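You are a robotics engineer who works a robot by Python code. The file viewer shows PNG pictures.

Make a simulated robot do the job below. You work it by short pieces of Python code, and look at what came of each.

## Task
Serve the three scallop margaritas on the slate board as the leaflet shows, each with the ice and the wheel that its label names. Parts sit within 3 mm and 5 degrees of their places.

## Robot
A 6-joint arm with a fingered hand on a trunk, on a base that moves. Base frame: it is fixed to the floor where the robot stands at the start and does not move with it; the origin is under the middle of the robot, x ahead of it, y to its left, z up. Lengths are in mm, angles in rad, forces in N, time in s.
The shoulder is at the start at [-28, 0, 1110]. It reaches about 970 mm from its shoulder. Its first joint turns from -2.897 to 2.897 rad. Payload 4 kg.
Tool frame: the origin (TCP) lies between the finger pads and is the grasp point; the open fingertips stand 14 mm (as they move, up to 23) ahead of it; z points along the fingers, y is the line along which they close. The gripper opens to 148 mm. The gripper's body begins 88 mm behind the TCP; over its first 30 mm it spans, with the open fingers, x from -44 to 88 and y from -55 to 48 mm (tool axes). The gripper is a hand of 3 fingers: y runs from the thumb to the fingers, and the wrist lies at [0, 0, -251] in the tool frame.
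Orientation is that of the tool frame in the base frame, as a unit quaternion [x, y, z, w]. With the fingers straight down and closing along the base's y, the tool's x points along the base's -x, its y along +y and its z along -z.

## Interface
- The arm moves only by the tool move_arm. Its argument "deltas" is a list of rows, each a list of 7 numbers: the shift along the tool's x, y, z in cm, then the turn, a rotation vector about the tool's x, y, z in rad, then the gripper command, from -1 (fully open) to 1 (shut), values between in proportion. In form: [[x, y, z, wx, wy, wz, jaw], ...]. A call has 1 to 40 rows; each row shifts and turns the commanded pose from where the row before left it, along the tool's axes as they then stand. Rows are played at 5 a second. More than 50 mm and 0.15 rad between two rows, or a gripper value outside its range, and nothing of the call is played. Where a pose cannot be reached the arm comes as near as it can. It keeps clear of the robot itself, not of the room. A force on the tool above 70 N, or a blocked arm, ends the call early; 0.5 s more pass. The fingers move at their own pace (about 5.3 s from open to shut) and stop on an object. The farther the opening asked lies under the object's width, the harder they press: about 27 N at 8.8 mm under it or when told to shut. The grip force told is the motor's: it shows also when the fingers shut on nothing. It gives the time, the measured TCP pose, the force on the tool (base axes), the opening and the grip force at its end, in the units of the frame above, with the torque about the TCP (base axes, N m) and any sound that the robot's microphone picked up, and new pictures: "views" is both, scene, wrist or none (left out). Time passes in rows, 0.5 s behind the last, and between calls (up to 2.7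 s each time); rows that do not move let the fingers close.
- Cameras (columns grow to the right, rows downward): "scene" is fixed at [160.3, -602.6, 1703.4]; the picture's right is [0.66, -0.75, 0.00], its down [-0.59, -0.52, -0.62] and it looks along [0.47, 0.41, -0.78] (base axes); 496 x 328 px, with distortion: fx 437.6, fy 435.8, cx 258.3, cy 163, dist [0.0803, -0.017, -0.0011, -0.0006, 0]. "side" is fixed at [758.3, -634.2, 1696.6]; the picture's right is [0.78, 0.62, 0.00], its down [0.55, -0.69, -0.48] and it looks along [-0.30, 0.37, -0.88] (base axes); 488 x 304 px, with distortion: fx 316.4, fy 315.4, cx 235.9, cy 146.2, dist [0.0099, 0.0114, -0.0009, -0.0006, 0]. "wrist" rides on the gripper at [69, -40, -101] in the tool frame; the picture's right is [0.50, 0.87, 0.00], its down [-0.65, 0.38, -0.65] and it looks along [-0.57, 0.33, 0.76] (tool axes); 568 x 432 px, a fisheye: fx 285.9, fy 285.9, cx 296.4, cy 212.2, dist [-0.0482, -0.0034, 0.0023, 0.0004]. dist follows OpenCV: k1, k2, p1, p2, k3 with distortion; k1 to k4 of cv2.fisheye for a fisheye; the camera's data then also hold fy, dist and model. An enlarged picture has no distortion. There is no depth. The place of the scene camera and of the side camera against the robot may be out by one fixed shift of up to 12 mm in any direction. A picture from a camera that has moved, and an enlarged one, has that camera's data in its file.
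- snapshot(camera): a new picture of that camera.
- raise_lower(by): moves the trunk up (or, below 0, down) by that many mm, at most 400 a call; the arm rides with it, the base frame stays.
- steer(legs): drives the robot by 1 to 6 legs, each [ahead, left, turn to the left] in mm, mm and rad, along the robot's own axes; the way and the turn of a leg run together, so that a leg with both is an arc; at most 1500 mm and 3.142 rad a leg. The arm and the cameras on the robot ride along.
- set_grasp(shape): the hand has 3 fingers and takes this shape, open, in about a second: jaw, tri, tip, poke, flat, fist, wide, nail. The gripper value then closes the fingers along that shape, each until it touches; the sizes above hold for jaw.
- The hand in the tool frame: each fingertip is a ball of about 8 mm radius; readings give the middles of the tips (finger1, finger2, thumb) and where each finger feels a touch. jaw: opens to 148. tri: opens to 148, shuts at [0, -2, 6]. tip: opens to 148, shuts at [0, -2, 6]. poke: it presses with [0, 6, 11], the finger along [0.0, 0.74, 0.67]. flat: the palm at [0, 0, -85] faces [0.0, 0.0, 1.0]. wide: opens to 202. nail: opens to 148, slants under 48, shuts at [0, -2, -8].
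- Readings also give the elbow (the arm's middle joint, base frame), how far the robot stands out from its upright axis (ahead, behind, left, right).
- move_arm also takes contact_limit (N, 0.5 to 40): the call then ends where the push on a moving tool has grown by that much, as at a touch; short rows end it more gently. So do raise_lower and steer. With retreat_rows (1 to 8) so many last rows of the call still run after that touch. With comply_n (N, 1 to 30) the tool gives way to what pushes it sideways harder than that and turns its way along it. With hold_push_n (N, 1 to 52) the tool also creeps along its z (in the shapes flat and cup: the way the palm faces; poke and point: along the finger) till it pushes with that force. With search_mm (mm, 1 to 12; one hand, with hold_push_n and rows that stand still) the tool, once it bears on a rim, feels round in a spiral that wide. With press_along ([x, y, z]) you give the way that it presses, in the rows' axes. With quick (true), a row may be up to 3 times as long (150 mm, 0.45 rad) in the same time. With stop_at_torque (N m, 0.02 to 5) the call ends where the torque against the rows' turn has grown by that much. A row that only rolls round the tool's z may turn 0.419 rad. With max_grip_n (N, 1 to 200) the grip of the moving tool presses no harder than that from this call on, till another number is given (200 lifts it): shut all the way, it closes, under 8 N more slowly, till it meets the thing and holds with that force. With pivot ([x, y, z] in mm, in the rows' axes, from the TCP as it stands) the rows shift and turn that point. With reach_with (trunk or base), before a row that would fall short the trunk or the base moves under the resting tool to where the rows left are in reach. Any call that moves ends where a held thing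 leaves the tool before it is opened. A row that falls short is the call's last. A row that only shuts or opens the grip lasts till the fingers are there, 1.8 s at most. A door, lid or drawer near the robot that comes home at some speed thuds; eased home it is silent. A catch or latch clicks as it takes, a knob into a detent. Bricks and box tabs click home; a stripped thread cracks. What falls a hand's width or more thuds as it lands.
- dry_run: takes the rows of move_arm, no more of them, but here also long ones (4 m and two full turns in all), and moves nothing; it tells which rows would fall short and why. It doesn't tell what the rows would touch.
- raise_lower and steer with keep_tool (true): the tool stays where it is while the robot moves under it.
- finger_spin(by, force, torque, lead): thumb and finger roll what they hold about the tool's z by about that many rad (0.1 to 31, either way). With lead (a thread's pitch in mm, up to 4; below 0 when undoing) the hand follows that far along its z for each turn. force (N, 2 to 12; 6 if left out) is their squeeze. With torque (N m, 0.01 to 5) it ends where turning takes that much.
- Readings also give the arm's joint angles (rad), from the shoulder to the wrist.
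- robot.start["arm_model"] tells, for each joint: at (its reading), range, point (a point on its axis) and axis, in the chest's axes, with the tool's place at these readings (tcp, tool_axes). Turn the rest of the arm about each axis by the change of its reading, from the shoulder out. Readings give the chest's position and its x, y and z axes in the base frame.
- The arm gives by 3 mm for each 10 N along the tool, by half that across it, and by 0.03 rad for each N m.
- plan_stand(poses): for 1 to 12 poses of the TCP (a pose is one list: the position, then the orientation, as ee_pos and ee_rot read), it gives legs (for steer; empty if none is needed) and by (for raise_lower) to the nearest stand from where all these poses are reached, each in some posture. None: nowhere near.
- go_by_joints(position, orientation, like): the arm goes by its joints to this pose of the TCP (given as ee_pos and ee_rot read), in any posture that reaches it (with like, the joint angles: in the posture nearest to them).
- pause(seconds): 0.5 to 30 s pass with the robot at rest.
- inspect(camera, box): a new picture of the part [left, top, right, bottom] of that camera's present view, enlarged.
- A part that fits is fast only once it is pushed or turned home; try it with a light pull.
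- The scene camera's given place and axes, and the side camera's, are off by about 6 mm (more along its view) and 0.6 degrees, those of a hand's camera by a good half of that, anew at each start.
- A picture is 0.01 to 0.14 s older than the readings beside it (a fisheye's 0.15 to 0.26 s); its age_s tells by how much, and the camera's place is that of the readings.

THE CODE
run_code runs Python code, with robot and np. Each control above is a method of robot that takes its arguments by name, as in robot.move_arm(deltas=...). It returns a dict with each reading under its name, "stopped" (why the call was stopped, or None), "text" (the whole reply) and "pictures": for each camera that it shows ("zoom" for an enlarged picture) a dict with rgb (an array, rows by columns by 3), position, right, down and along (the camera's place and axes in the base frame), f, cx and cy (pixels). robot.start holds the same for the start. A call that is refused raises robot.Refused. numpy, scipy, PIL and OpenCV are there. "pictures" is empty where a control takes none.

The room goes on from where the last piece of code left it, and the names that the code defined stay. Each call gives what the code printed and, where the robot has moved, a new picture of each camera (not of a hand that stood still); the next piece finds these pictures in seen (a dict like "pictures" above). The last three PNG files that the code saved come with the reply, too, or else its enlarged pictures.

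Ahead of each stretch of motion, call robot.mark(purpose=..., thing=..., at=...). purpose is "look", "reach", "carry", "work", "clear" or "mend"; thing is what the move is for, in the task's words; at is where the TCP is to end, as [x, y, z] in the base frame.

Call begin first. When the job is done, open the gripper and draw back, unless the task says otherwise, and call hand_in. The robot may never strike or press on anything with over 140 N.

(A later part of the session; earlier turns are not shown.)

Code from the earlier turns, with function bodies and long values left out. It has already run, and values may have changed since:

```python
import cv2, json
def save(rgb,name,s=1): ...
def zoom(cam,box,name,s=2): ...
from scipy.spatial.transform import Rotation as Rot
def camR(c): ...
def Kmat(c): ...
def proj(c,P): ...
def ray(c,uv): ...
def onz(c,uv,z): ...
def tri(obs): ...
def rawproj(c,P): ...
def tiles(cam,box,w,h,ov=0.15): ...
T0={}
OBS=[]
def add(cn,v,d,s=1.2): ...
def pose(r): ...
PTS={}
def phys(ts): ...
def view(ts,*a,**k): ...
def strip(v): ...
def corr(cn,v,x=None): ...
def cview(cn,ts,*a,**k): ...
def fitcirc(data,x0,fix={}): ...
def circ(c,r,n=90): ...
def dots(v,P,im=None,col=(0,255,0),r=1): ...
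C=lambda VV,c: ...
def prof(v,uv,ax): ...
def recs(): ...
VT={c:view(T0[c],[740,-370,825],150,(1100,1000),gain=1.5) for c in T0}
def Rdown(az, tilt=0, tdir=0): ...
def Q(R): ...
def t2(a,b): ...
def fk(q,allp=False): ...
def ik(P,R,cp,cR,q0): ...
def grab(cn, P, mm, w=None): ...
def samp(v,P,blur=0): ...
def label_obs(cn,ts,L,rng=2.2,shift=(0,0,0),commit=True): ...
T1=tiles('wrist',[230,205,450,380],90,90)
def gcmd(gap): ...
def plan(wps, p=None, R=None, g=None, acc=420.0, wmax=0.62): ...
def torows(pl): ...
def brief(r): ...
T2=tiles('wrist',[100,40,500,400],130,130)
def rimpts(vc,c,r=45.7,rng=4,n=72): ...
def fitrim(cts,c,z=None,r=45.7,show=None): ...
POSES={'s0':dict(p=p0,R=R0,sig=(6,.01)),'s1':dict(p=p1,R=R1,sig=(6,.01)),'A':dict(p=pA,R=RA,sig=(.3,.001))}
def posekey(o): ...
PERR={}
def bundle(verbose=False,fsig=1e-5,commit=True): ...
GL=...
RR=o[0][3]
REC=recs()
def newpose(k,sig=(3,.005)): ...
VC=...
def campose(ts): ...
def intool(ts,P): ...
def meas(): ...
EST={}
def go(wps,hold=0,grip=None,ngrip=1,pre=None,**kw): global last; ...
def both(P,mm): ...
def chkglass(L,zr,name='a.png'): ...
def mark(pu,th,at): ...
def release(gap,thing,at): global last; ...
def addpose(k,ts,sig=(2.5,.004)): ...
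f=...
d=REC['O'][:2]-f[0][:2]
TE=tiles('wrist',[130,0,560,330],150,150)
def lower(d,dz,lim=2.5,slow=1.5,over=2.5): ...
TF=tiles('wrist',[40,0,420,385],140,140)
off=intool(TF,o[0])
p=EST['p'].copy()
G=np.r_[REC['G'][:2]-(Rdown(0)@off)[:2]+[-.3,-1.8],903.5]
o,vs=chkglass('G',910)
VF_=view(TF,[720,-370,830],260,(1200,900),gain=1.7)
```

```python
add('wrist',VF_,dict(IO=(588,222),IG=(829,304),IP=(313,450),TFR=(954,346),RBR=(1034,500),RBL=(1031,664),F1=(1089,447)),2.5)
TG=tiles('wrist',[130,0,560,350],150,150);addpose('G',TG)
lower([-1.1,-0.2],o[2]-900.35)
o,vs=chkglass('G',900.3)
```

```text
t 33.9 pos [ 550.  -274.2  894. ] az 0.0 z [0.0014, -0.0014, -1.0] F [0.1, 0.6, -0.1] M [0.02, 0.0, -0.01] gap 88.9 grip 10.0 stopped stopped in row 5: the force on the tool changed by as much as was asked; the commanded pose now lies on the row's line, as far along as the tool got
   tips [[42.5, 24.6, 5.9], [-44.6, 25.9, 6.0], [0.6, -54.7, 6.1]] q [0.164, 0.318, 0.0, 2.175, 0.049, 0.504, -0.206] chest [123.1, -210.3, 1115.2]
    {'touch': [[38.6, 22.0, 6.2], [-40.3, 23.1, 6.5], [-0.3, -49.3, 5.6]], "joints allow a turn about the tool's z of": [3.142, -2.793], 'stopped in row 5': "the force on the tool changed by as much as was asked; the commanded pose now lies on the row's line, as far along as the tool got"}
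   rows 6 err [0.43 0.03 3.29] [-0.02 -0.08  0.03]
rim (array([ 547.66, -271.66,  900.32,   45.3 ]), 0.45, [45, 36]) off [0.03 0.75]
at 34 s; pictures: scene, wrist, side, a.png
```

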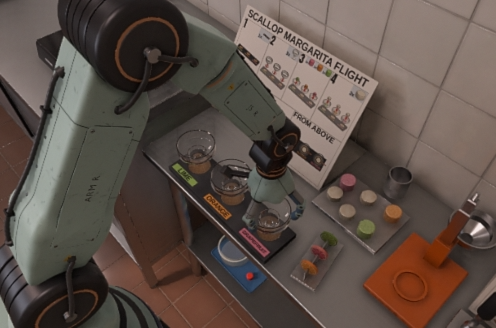

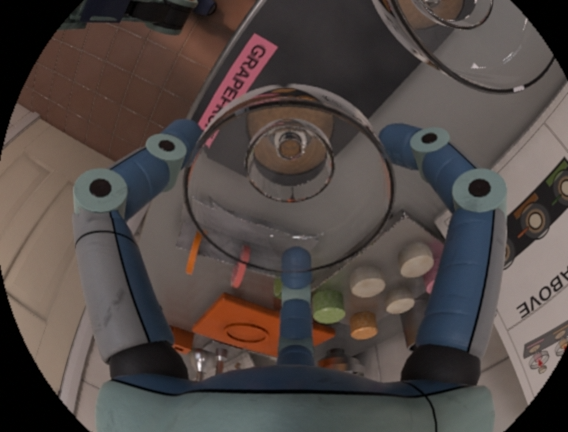

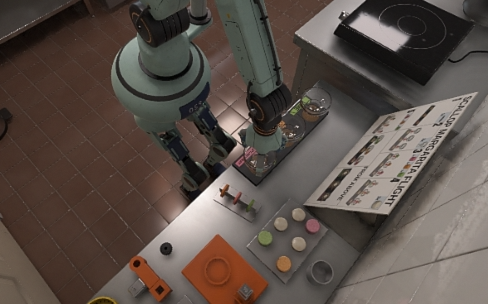

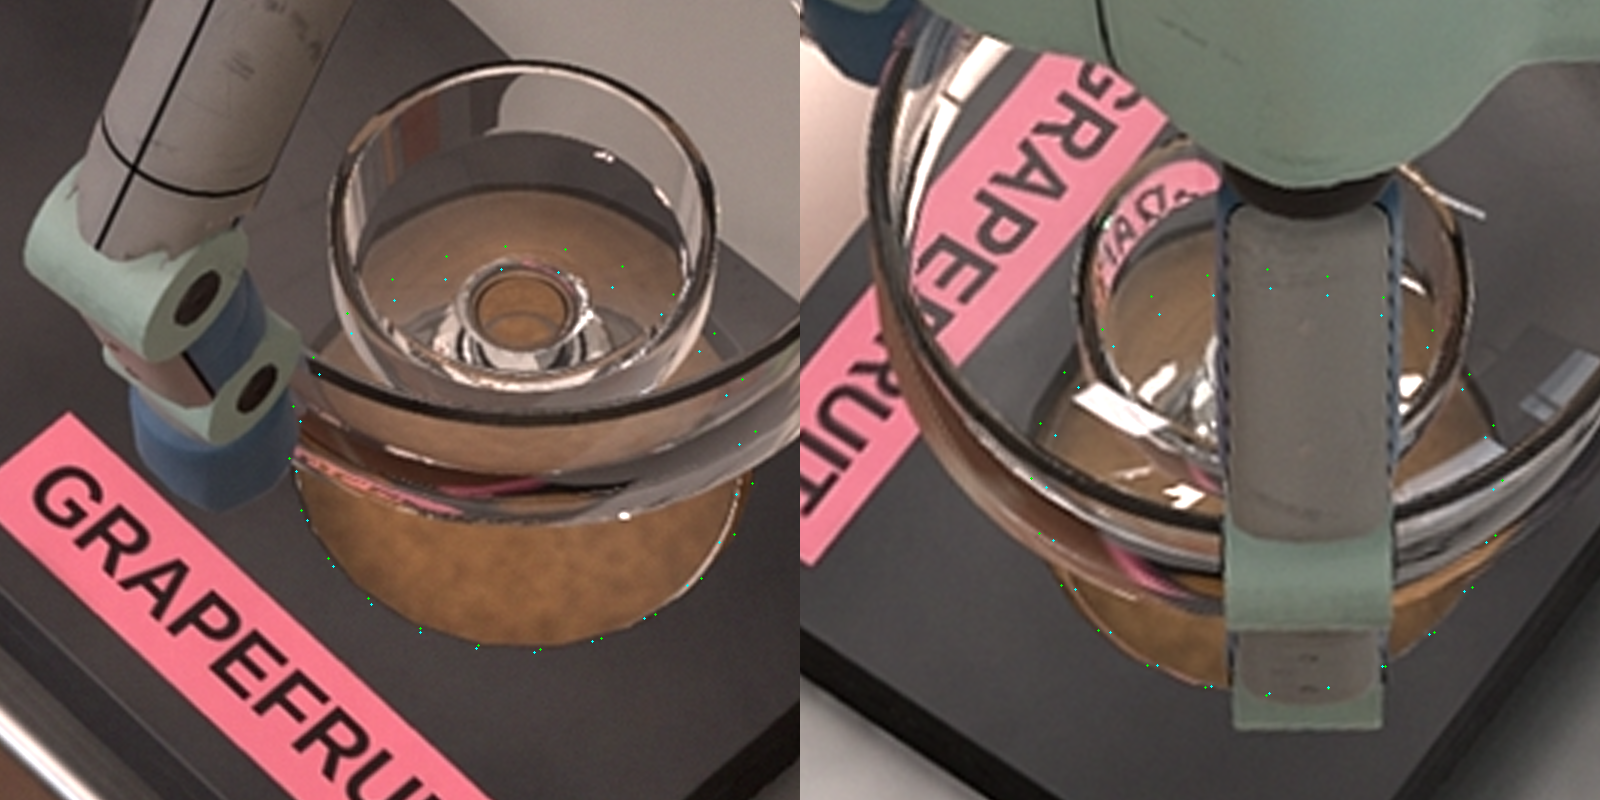

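```python
for ts,L in ((TE,'O'),(TG,'G')): print(label_obs('wrist',ts,L,rng=3.5,commit=False))
add('wrist',VC['wrist'],dict(SBL=(114,573),LBL=(614,813),LFL=(729,882)),2)
for k in ('A','B','C'): POSES[k]['sig']=(1.2,.003)
for k in ('D','E','F','G'): POSES[k]['sig']=(1.2,.003)
bundle()
def rawray(c,uv):
    K=np.array([[c['f'],0,c['cx']],[0,c['fy'],c['cy']],[0,0,1.]])
    x=cv2.fisheye.undistortPoints(np.array([[uv]],float),K,np.array(c['dist'],float))[0,0]
    d=camR(c)@np.r_[x,1];return c['position'],d/np.linalg.norm(d)
raw=robot.start['pictures']['wrist'];pp,RRR=campose(raw);rc=corr('wrist',raw)
for gap,uvs in [(148,[(108,187),(122,126)]),(120,[(93,188),(143,135)]),(89,[(100,187),(166,145)])]:
    out=[]
    for uv,x0 in zip(uvs,(9.7,9)):
        o_,d_=rawray(rc,uv);o_=RRR.T@(o_-pp);d_=RRR.T@d_;out.append(o_+d_*(x0-o_[0])/d_[0])
    print(gap,out)
VN=view(TG,[559.8,-143,870],130,(1000,1000),gain=1.7);save(VN['rgb'],'a.png')
V7=view(T2,GL[1]-[0,0,38],115,(1100,1100),gain=1.7);save(V7['rgb'],'b.png')
V8=view(T1,GL[2]-[0,0,38],115,(1100,1100),gain=1.7);save(V8['rgb'],'c.png')
```

```text
{'OFL': [-1.45, -1.02]}
{'GFL': [-0.88, -2.31]}
cost 41.2 n 356 F [ 0.  0. -0.] len 357.14194228987265 258.57402490322823
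scene [-4.9  9.3  9.2] [ 0.44 -0.59 -0.4 ] sd [2.8 2.6 3.3]
side [-6.9 -4.7 18.9] [-0.01 -0.02 -0.05] sd [2.7 1.9 3. ]
wrist [0.7 0.6 0.4] [-0.05  0.19 -0.1 ] sd [0.6 0.6 0.7]
 pose s0 [ 4.21  0.31 -1.98] [-0.02  0.04 -0.  ]
 pose s1 [ 2.9   3.57 -0.21] [-0.06  0.19  0.05]
 pose A [ 0.37 -0.45  0.45] [ 0.   -0.05  0.04]
 pose B [-1.16 -0.73 -0.13] [ 0.09 -0.   -0.01]
 pose C [ 0.71  0.31 -0.36] [ 0.   -0.03 -0.13]
 pose D [-0.58 -0.65  0.41] [-0.01  0.04 -0.04]
 pose E [-0. -0.  0.] [-0. -0. -0.]
 pose F [0.76 1.43 0.07] [0.01 0.   0.08]
 pose G [-0. -0. -0.] [ 0.  0. -0.]
SBL [612.8  28.8 819.3] [0.8 0.8 0.9]
SBR [ 580.  -326.7  819.3] [1.  1.1 1. ]
IG [ 690.9 -436.9  839.9] [1.2 1.4 1. ]
148 [array([  9.7 , -65.42, -47.8 ]), array([  9.  , -77.98, -17.21])]
120 [array([  9.7 , -69.24, -50.59]), array([  9.  , -68.27, -17.15])]
89 [array([  9.7 , -67.56, -49.11]), array([  9.  , -58.27, -17.13])]
at 34 s; pictures: a.png, b.png, c.png
```

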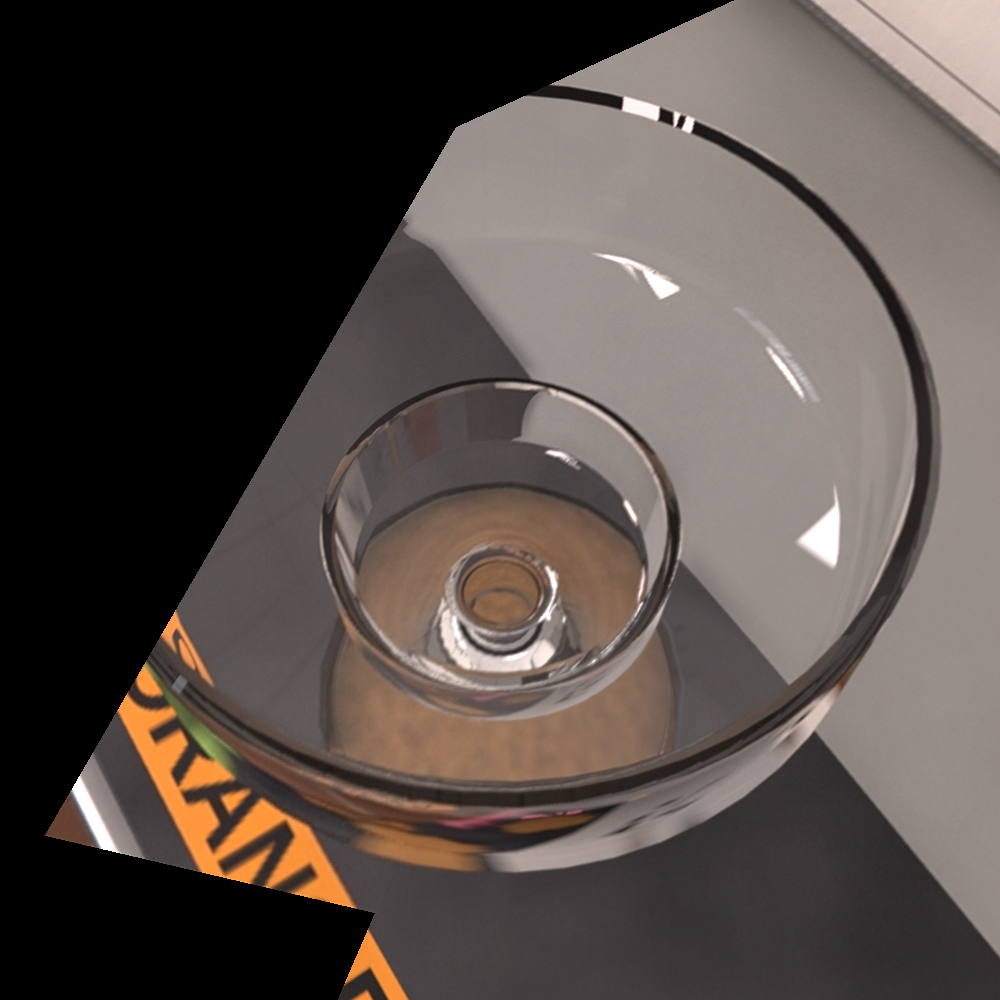

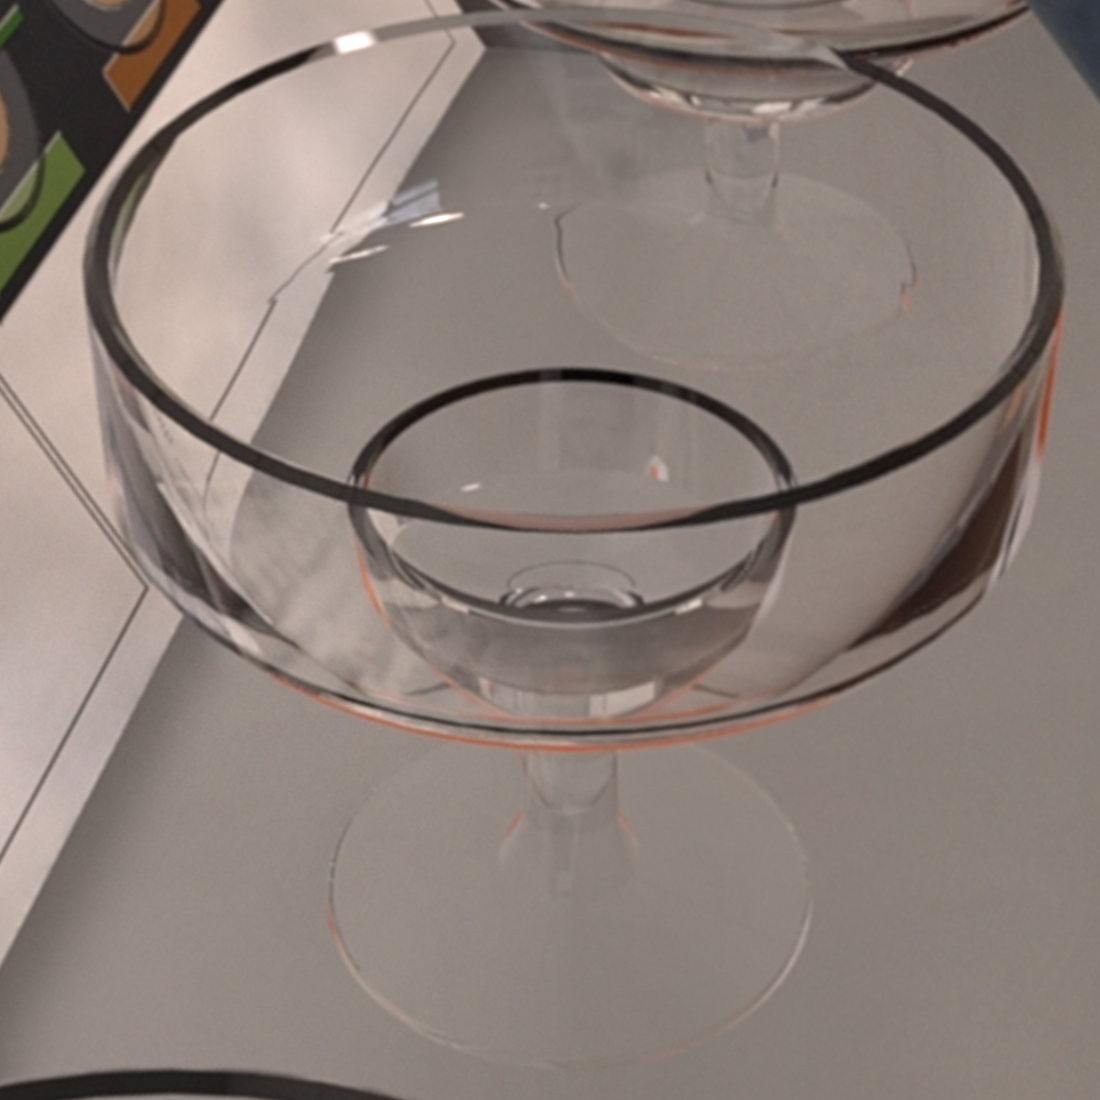

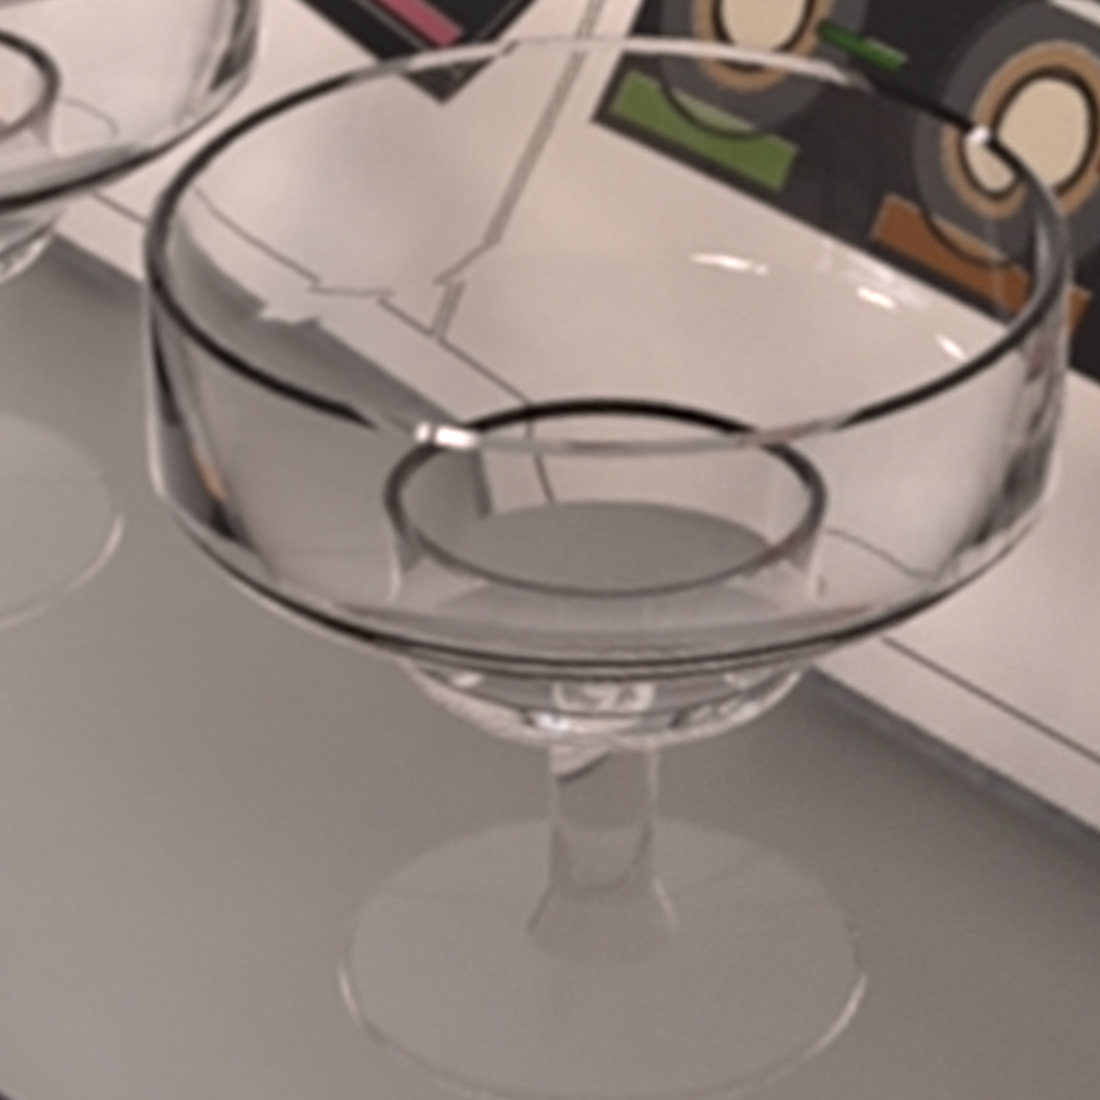

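```python
RR=45.45
for i in range(3): GL[i]=fitrim([('scene',T0['scene']),('side',T0['side'])],GL[i],r=RR)[0][:3]
for v,ts,c0,uvs in [(VN,TG,[559,-145,900],[(500,440),(500,383)]),(V7,T2,GL[1],[(575,468),(575,381)]),(V8,T1,GL[2],[(605,500),(605,414)])]:
    c=fitrim([('wrist',ts)],c0,r=RR)[0]
    print(c,[fitcirc([(corr('wrist',v),[uv])],[c[0],c[1],850,20.4],{0:c[0],1:c[1],3:20.4})[0][2]-c[2] for uv in uvs])
REC=recs()
p=EST['p'].copy()
release(108,"glass for the grapefruit margarita",p)
GC=np.array([0,-2.3,0])
Rg=Rdown(-15);G=PTS['IG']-Rg@GC+[0,-1.5,2]
mark("reach","lime ice",G)
go([dict(p=[p[0],p[1],922],R=Rdown(0),v=120,b=0),dict(p=[p[0],p[1],940],g=gcmd(104),v=120,b=16),dict(p=[G[0],G[1],930],R=Rg,g=gcmd(54),v=150,b=45),dict(p=G+[0,0,20],v=90)],hold=1)
TH=tiles('wrist',[60,40,500,330],150,150);addpose('H',TH,(1.2,.003))
VH=view(TH,PTS['IG'],130,(1000,800),gain=1.6);save(dots(corr('wrist',VH),circ(PTS['IG'],16.8,36)),'a.png')
cts=both(G+[0,0,40],170);save(np.hstack([view(ts,G+[0,0,40],160,(800,800),gain=1.6)['rgb'] for cn,ts in cts]),'b.png')
```

```text
[ 559.04 -145.09  900.22   45.45] [np.float64(19.120000000000005), np.float64(27.370000000000005)]
[676.58 -94.32 888.77  45.45] [np.float64(-42.809999999999945), np.float64(-31.059999999999945)]
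[ 665.18 -229.3   891.97   45.45] [np.float64(-41.440000000000055), np.float64(-31.110000000000014)]
L (array([571.05, -16.31, 818.7 ,  29.13]), 1.02)
O (array([ 559.28, -145.23,  818.65,   29.13]), 0.16)
G (array([ 547.53, -273.46,  817.83,   29.17]), 0.36)
t 35.2 pos [ 550.  -274.3  894. ] az 0.0 z [0.0014, -0.0014, -1.0] F [0.1, 0.3, -1.4] M [0.03, 0.0, 0.0] gap 108.0 grip 0.0 stopped None
   tips [[53.9, 30.9, 6.3], [-53.7, 31.0, 6.1], [-0.6, -61.8, 5.7]] q [0.164, 0.319, 0.0, 2.173, 0.049, 0.504, -0.204] chest [123.1, -210.3, 1115.2]
    {'mean force': [0.2, -0.07, 0.17], "joints allow a turn about the tool's z of": [3.142, -2.793]}
t 38.5 pos [ 694.1 -439.8  860.8] az -15.27 z [-0.0008, 0.0044, -1.0] F [-0.6, -0.2, -0.9] M [0.03, -0.02, 0.02] gap 53.7 grip 0.0 stopped None
   tips [[30.0, 16.9, 6.0], [-30.0, 17.0, 6.0], [-0.1, -34.7, 5.8]] q [0.407, 0.737, 0.0, 1.457, 0.082, 0.819, -0.192] chest [123.1, -210.2, 1115.2]
    {"joints allow a turn about the tool's z of": [3.142, -2.793]}
   rows 16 err [ 0.79 -0.98 -0.21] [ 0.18  0.02 -0.32]
at 38 s; pictures: scene, wrist, side, a.png, b.png
```

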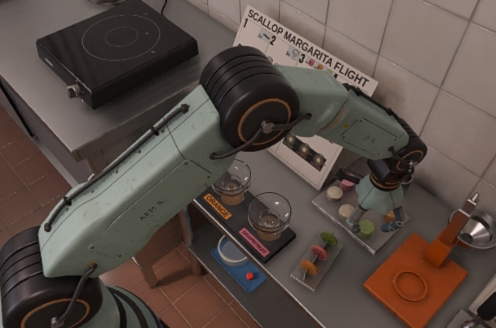

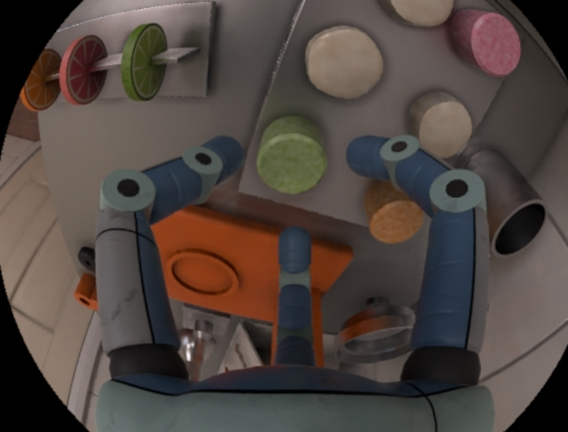

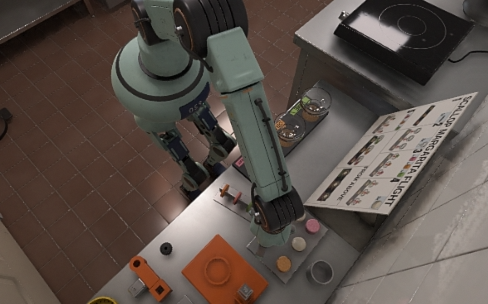

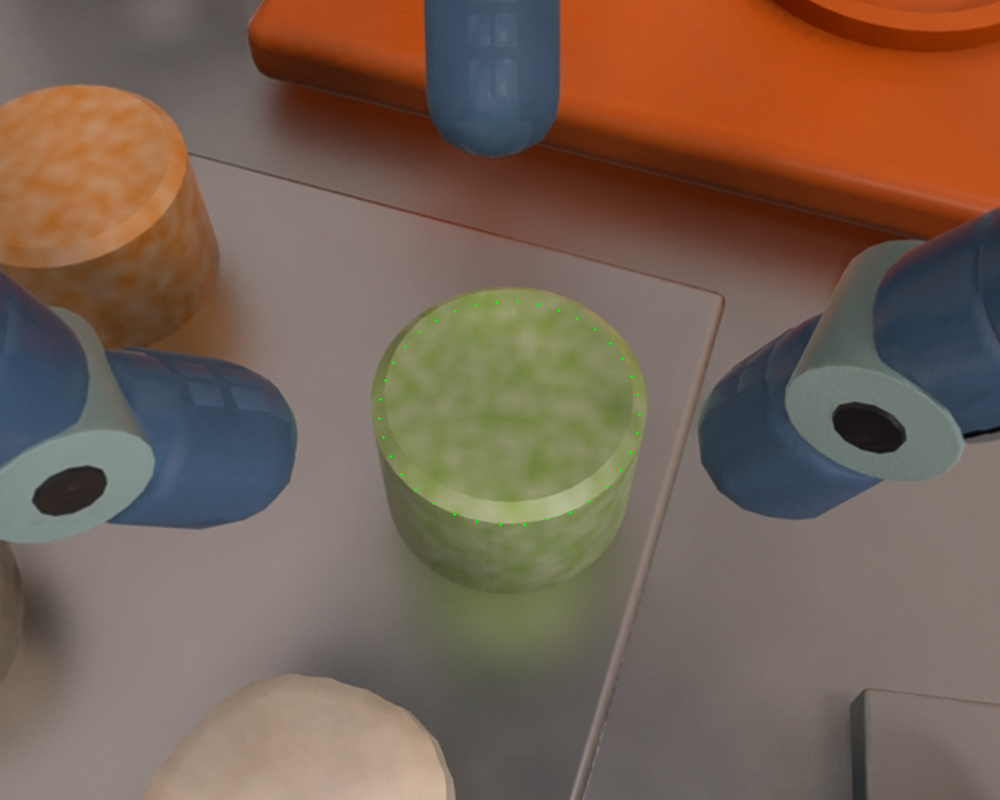

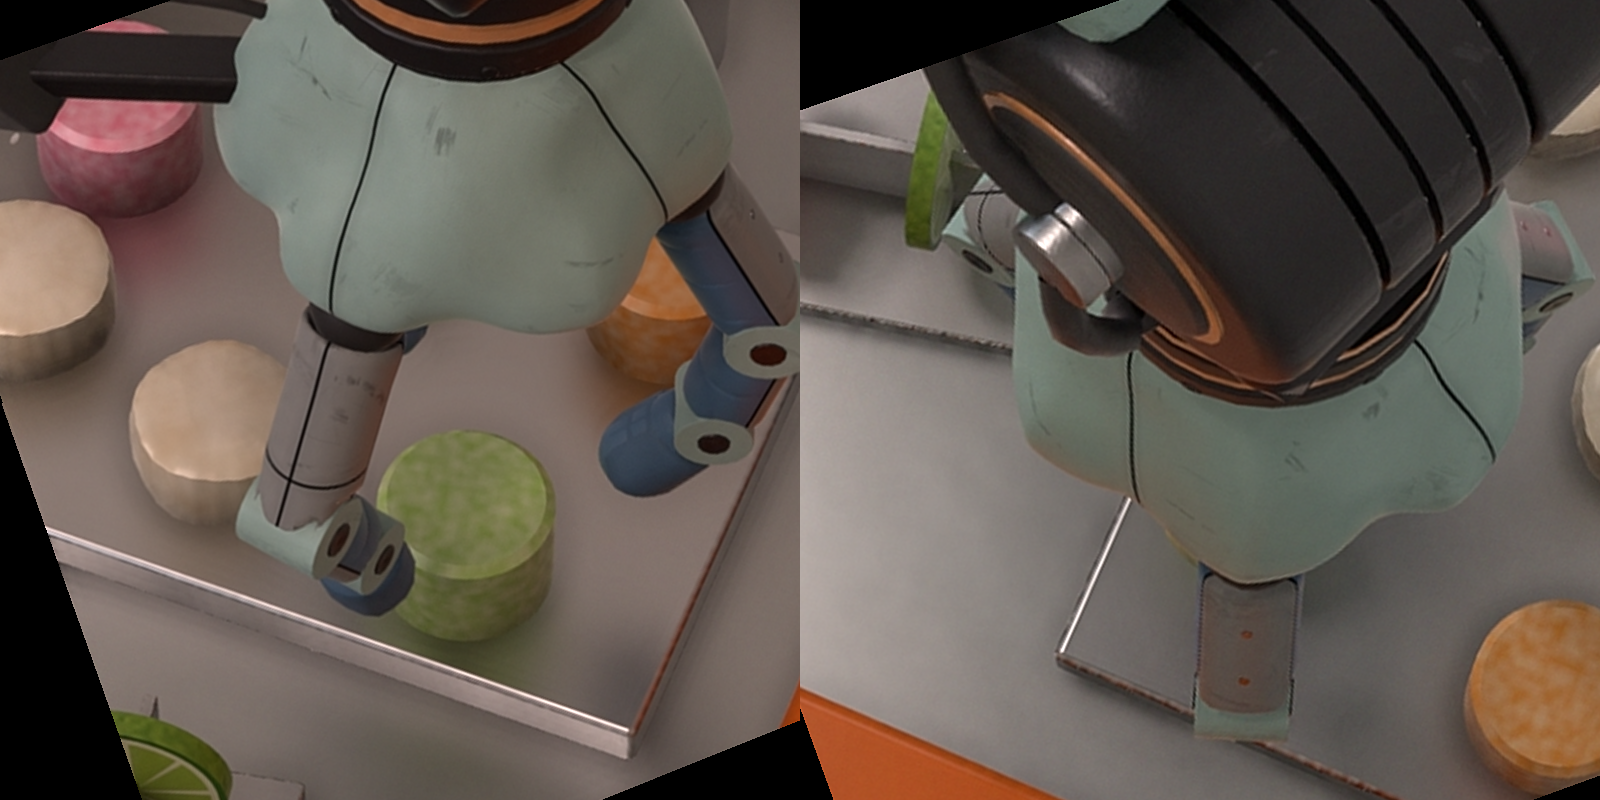

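```python
def knuck(uvs):
    out=[]
    for uv,x0 in zip(uvs,(9.7,9)):
        o_,d_=rawray(rc,uv);o_=RRR.T@(o_-pp);d_=RRR.T@d_;out.append(o_+d_*(x0-o_[0])/d_[0])
    return out
print(knuck([(128,187),(203,158)]))
w=corr('wrist',VH)
print('fixed cams chamfer ring',fitcirc([(C(VT,'scene'),[(371,160),(640,163),(505,263)]),(C(VT,'side'),[(770,235),(1047,240),(908,366)]),(C(VT,'wrist'),[(200,298),(465,298),(332,357)])],[773,-333,838,18]))
print('fixed cams top ring',fitcirc([(C(VT,'scene'),[(505,54),(626,150),(505,243)]),(C(VT,'side'),[(908,106),(1033,228),(908,348)]),(C(VT,'wrist'),[(332,233),(332,337)])],[773,-333,838,16]))
ring=[(372,405),(647,405),(510,524),(415,490),(605,490)];top=[(385,395),(633,395),(510,501),(510,289)]
for z in (839,840,841,842): print(fitcirc([(w,ring)],[691,-437,z-2,18.3],{2:z-2}),fitcirc([(w,top)],[691,-437,z,16],{2:z}))
print(campose(TH)[0],EST['p'])
VH2=view(TH,[590,-398,835],150,(1100,900),gain=1.6);save(dots(corr('wrist',VH2),np.array(list(PTS.values())),r=2),'a.png')
VH3=view(TH,[745,-375,830],200,(1100,900),gain=1.6);save(dots(corr('wrist',VH3),np.array(list(PTS.values())),r=2),'b.png')
```

```text
[array([  9.7 , -60.1 , -44.49]), array([  9.  , -43.63, -15.24])]
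fixed cams chamfer ring (array([ 772.12, -331.84,  838.42,   18.59]), 0.2)
fixed cams top ring (array([ 771.66, -331.91,  840.8 ,   16.79]), 0.27)
(array([ 691.5 , -439.87,  837.  ,   18.28]), 0.06) (array([ 691.64, -440.07,  839.  ,   16.36]), 0.03)
(array([ 691.37, -439.28,  838.  ,   18.14]), 0.06) (array([ 691.49, -439.47,  840.  ,   16.23]), 0.03)
(array([ 691.23, -438.69,  839.  ,   18.  ]), 0.06) (array([ 691.35, -438.86,  841.  ,   16.1 ]), 0.03)
(array([ 691.09, -438.1 ,  840.  ,   17.85]), 0.06) (array([ 691.21, -438.26,  842.  ,   15.97]), 0.03)
[ 693.68 -440.24  862.67] [ 693.38 -439.38  861.87]
at 38 s; pictures: a.png, b.png
```

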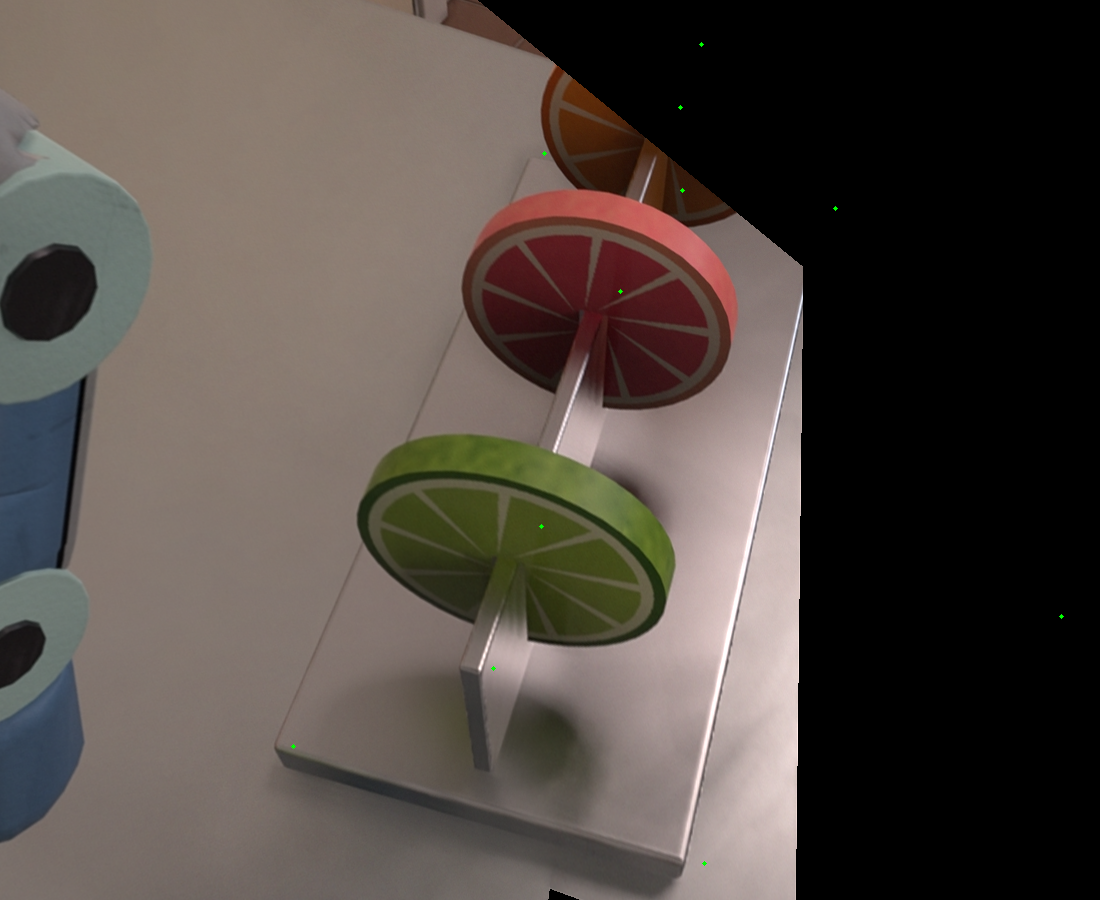

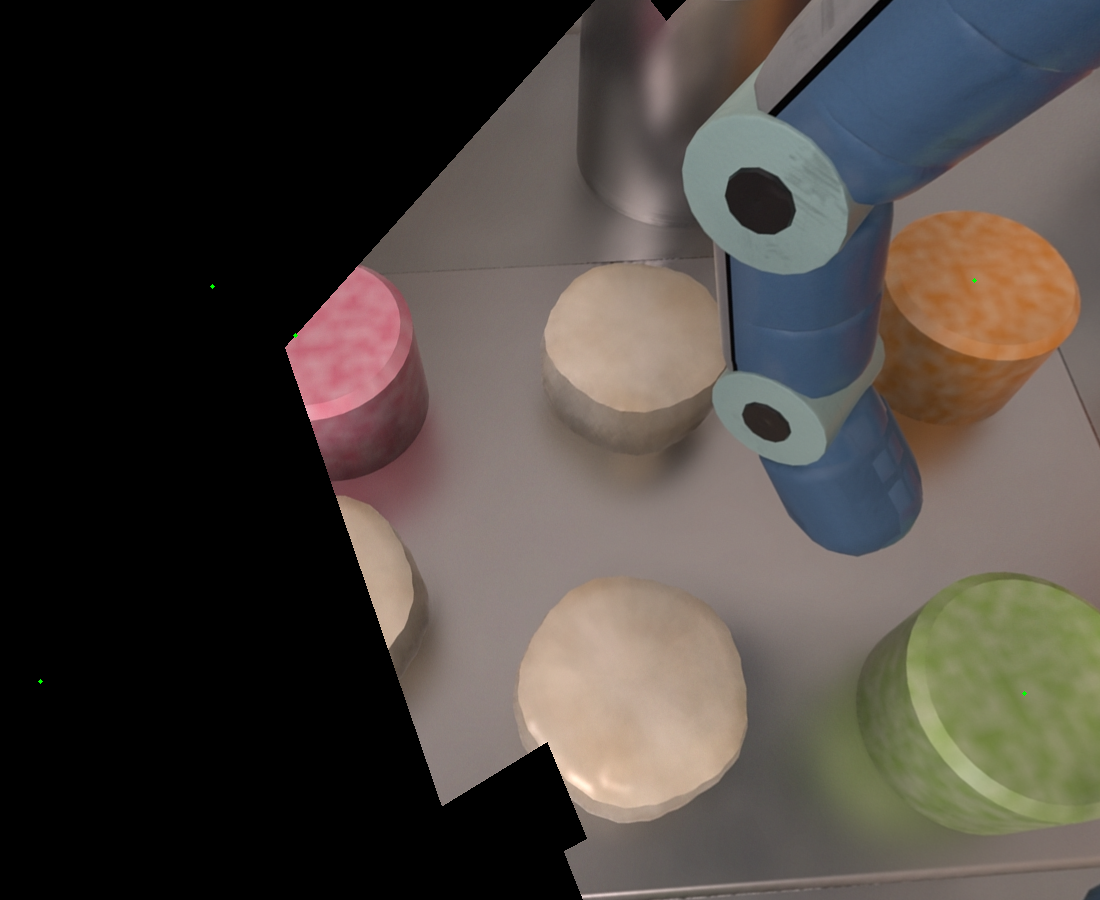

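```python
cI=fitcirc([(w,top)],[691,-437,840,16],{2:840})[0]
add('wrist',VH,dict(IG=proj(w,cI[:3])[0],TFR=(722,297)),3)
add('wrist',VH2,dict(RBL=(277,746),RBR=(683,861),F1=(471,669),RFL=(529,158)),3)
add('wrist',VH3,dict(IO=(975,277)),3)
bundle()
def truepose(k):
    P=POSES[k];e=PERR[k];return P['p']+e[:3],Rot.from_rotvec(e[3:]).as_matrix()@P['R']
pt,Rt=truepose('H');it=Rt.T@(PTS['IG']-pt);print('ice top in tool',it,intool(TH,[691.5,-439.9,839]))
```

```text
cost 932.1 n 370 F [ 0.  0. -0.] len 358.1862634153477 259.3254941495908
scene [-4.6 10.3  6.3] [ 0.46 -0.58 -0.45] sd [2.6 2.6 2.7]
side [-7.4 -4.4 16.3] [-0.04 -0.04 -0.08] sd [2.5 1.8 2.4]
wrist [0.7 0.6 0. ] [-0.05  0.22  0.  ] sd [0.6 0.6 0.6]
 pose s0 [ 2.79 -1.2  -2.02] [-0.11 -0.03  0.09]
 pose s1 [ 2.13  1.52 -0.2 ] [-0.14  0.11  0.14]
 pose A [ 0.36 -0.42  0.32] [-0.02 -0.05  0.11]
 pose B [-0.97 -0.63 -0.19] [ 0.09 -0.    0.04]
 pose C [ 0.36  0.06 -0.65] [-0.01 -0.02 -0.1 ]
 pose D [-0.35 -1.01  0.32] [-0.02  0.03  0.02]
 pose E [-0.  0.  0.] [ 0. -0. -0.]
 pose F [ 1.01  0.68 -0.2 ] [0.03 0.03 0.17]
 pose G [ 0. -0.  0.] [ 0. -0.  0.]
 pose H [-0.13  1.37  0.84] [ 0.04 -0.1  -1.13]
SBL [612.7  28.8 818.6] [0.8 0.8 0.9]
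SBR [ 580.1 -327.8  818.5] [0.9 0.9 0.9]
IG [ 691.4 -438.4  839.5] [1.  1.1 1. ]
big wrist H RBL [397.4  96. ]
big wrist H RBR [-412.6 -120.6]
big wrist H F1 [-4.6 -7.4]
big wrist H RFL [270.4  38. ]
ice top in tool [-0.2  -2.25 24.01] [-0.29 -2.18 23.67]
at 38 s; pictures: none, as the robot has not moved
```

```python
OBS[:]=[o for o in OBS if not(posekey(o)=='H' and o[2] in('RBL','RBR','RFL'))]
add('wrist',VH2,dict(RBR=(277,746),RBL=(683,861),RFR=(529,158)),3)
bundle()
pt,Rt=truepose('H');it=Rt.T@(PTS['IG']-pt);print('ice top in tool',it)
print('ring',fitcirc([(C(VT,'scene'),[(371,160),(640,163),(505,263)]),(C(VT,'side'),[(770,235),(1047,240),(908,366)])],[773,-333,838,18]))
assert np.linalg.norm(it-[0,-2,24])<2.5
G=EST['p']+EST['R']@(it-[0,-1.5,2.7])
mark("reach","lime ice",G)
go([dict(p=G,R=Rg,g=gcmd(48),v=60)],hold=1,grip=1,ngrip=2,max_grip_n=6)
```

```text
cost 45.4 n 370 F [ 0.  0. -0.] len 358.0765336411821 259.25188756624806
scene [-4.1  9.8  6.6] [ 0.44 -0.61 -0.43] sd [2.6 2.6 2.6]
side [-7.5 -4.1 16.5] [-0.01 -0.03 -0.08] sd [2.5 1.8 2.4]
wrist [0.7 0.6 0.1] [-0.04  0.19 -0.1 ] sd [0.6 0.6 0.6]
 pose s0 [ 3.14 -1.13 -1.65] [-0.02  0.03  0.02]
 pose s1 [2.51 1.66 0.11] [-0.05  0.19  0.08]
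 pose A [ 0.46 -0.38  0.39] [ 0.01 -0.06  0.07]
 pose B [-1.02 -0.66 -0.25] [ 0.1  -0.01  0.01]
 pose C [ 0.56  0.13 -0.44] [-0.   -0.03 -0.12]
 pose D [-0.38 -0.97  0.27] [-0.01  0.03 -0.02]
 pose E [-0.  0. -0.] [-0.  0.  0.]
 pose F [ 1.    0.77 -0.13] [ 0.01 -0.    0.11]
 pose G [ 0. -0.  0.] [-0.  0.  0.]
 pose H [-0.39  1.1   0.56] [ 0.01  0.03 -0.11]
SBL [612.8  28.8 818.9] [0.8 0.8 0.9]
SBR [ 580.1 -327.7  818.8] [0.9 0.9 0.9]
IG [ 691.2 -438.3  839.7] [1.  1.1 0.9]
ice top in tool [ 0.23 -2.21 23.57]
ring (array([ 772.72, -332.82,  837.7 ,   18.55]), 0.03)
t 40.7 pos [ 692.1 -439.2  841.1] az -15.27 z [-0.0008, 0.0044, -1.0] F [0.2, 0.0, 0.0] M [0.04, -0.01, -0.05] gap 31.7 grip 3.9 stopped None
   tips [[20.8, 12.0, 6.2], [-22.5, 12.9, 6.3], [-0.3, -23.7, 6.1]] q [0.407, 0.768, 0.0, 1.466, 0.086, 0.777, -0.195] chest [123.1, -210.3, 1115.2]
    {'mean force': [0.19, -0.06, 0.44], 'touch': [[15.7, 8.1, 6.4], [-17.1, 10.5, 6.2], [-1.0, -18.0, 6.5]], "joints allow a turn about the tool's z of": [3.142, -2.793]}
   rows 6 err [-1.56 -0.31  0.14] [ 0.2   0.05 -0.32]
at 41 s; pictures: scene, wrist, side
```

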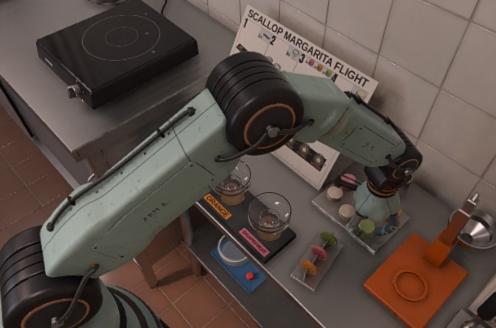

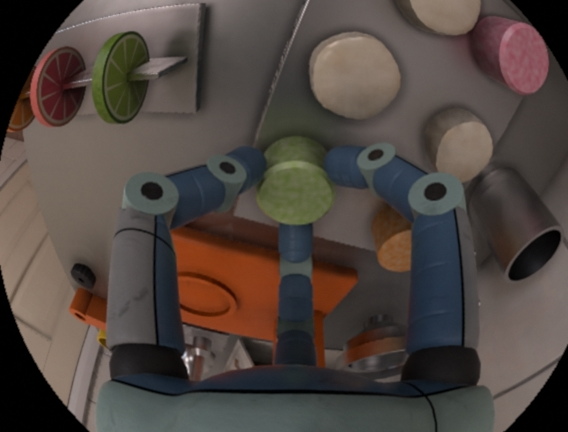

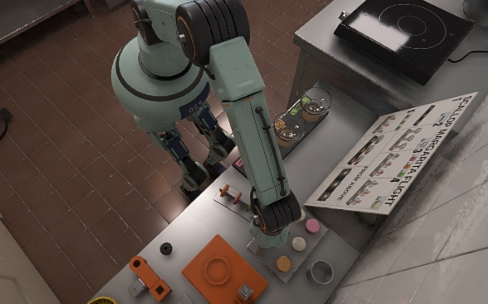

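```python
print(knuck([(152,191),(227,168)]))
def handview(name='a.png',mm=70,c=(0,0,10)):
    ts=[zoom('wrist',[225,105,365,245],None)];p,R=campose(ts)
    v=cview('wrist',ts,p+R@np.array(c,float),mm,(900,900),up=-R[:,2],gain=1.6)
    # the same view, expressed in a tool frame whose z points up (x,-y,-z)
    F=R@np.diag([1,-1,-1.]);vt=dict(v);vt['position']=F.T@(v['position']-p)
    for k in('right','down','along'): vt[k]=F.T@v[k]
    if name: save(v['rgb'],name)
    return v,vt
v,vt=handview()
save(dots(vt,circ([0,0,-5],18.4,36)),'a.png')
REC=recs()
cts=both([553,-210,890],260)
for L in 'OG': print(L,fitrim(cts,np.r_[REC[L][:2],900],r=45.55))
```

```text
[array([  9.7 , -53.02, -41.94]), array([  9.  , -33.96, -14.85])]
L (array([570.91, -16.8 , 818.89,  29.13]), 1.2)
O (array([ 559.18, -145.72,  818.24,   29.2 ]), 0.16)
G (array([ 547.5 , -274.48,  818.06,   29.2 ]), 0.69)
O (array([ 559.96, -145.  ,  900.2 ,   45.55]), 0.25, [45, 71])
G (array([ 545.39, -275.7 ,  904.08,   45.55]), 0.37, [72, 11])
at 41 s; pictures: a.png
```

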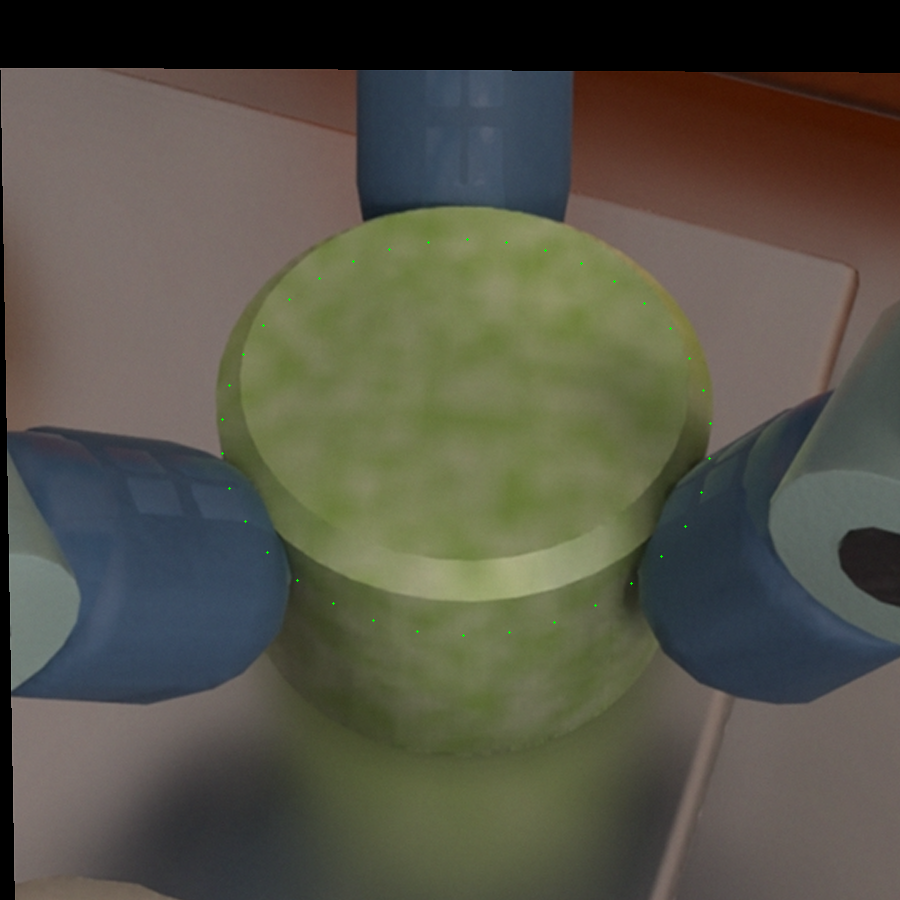

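```python
for r_ in (18.2,18.5): print(fitcirc([(vt,[(216,400),(712,400),(465,601),(310,553),(620,555)])],[0,0,-5,r_],{3:r_}))
io=fitcirc([(vt,[(216,400),(712,400),(465,601),(310,553),(620,555)])],[0,0,-5,18.4],{3:18.4})[0][:3]*[1,-1,-1]
RR=45.55
GP={'L':np.array([571.4,-16.7,900.]),'O':np.array([559.9,-144.8,900.]),'G':np.array([547.5,-273.7,900.])}
p=EST['p'].copy();G=np.r_[GP['L'][:2]-(Rg@io)[:2]+[0,-.5],910]
mark("carry","lime ice",np.r_[G[:2],892])
go([dict(p=p+[0,0,12],v=60,b=0),dict(p=[p[0],p[1],955],v=190,b=70),dict(p=[G[0],G[1],958],v=230,b=26),dict(p=G,v=90)],hold=1)
v,vt=handview();save(dots(vt,circ(io*[1,-1,-1],18.4,36)),'a.png')
def rimw(L,show=None):
    ts=tiles('wrist',[150,70,440,330],160,160);o=fitrim([('wrist',ts)],GP[L],r=RR,show=show);t=intool(ts,o[0]);print('rim',o,'in tool',t);return ts,o[0][:3],t
ts,o,t=rimw('L','b.png')
```

```text
(array([-0.23, -0.25, -1.04, 18.2 ]), 0.1)
(array([-1.35, -0.9 , -2.73, 18.5 ]), 0.11)
t 44.6 pos [569.4 -15.8 908.9] az -14.86 z [-0.0028, 0.0004, -1.0] F [-0.3, -0.7, -1.0] M [0.01, -0.04, 0.04] gap 31.1 grip 4.2 stopped None
   tips [[20.8, 12.0, 6.2], [-22.5, 12.9, 6.3], [-0.3, -22.8, 6.3]] q [-0.445, 0.4, 0.0, 1.97, -0.101, 0.642, 0.78] chest [123.2, -210.2, 1115.2]
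    {'touch': [[15.8, 9.1, 6.4], [-17.0, 9.2, 5.7], [-1.0, -19.0, 6.5]], "joints allow a turn about the tool's z of": [2.094, -3.665]}
   rows 19 err [-1.61  0.34 -1.29] [-0.06  0.03  0.31]
rim (array([569.34, -16.31, 898.09,  45.55]), 0.26, [49]) in tool [-0.63  0.13 10.42]
at 45 s; pictures: scene, wrist, side, a.png, b.png
```

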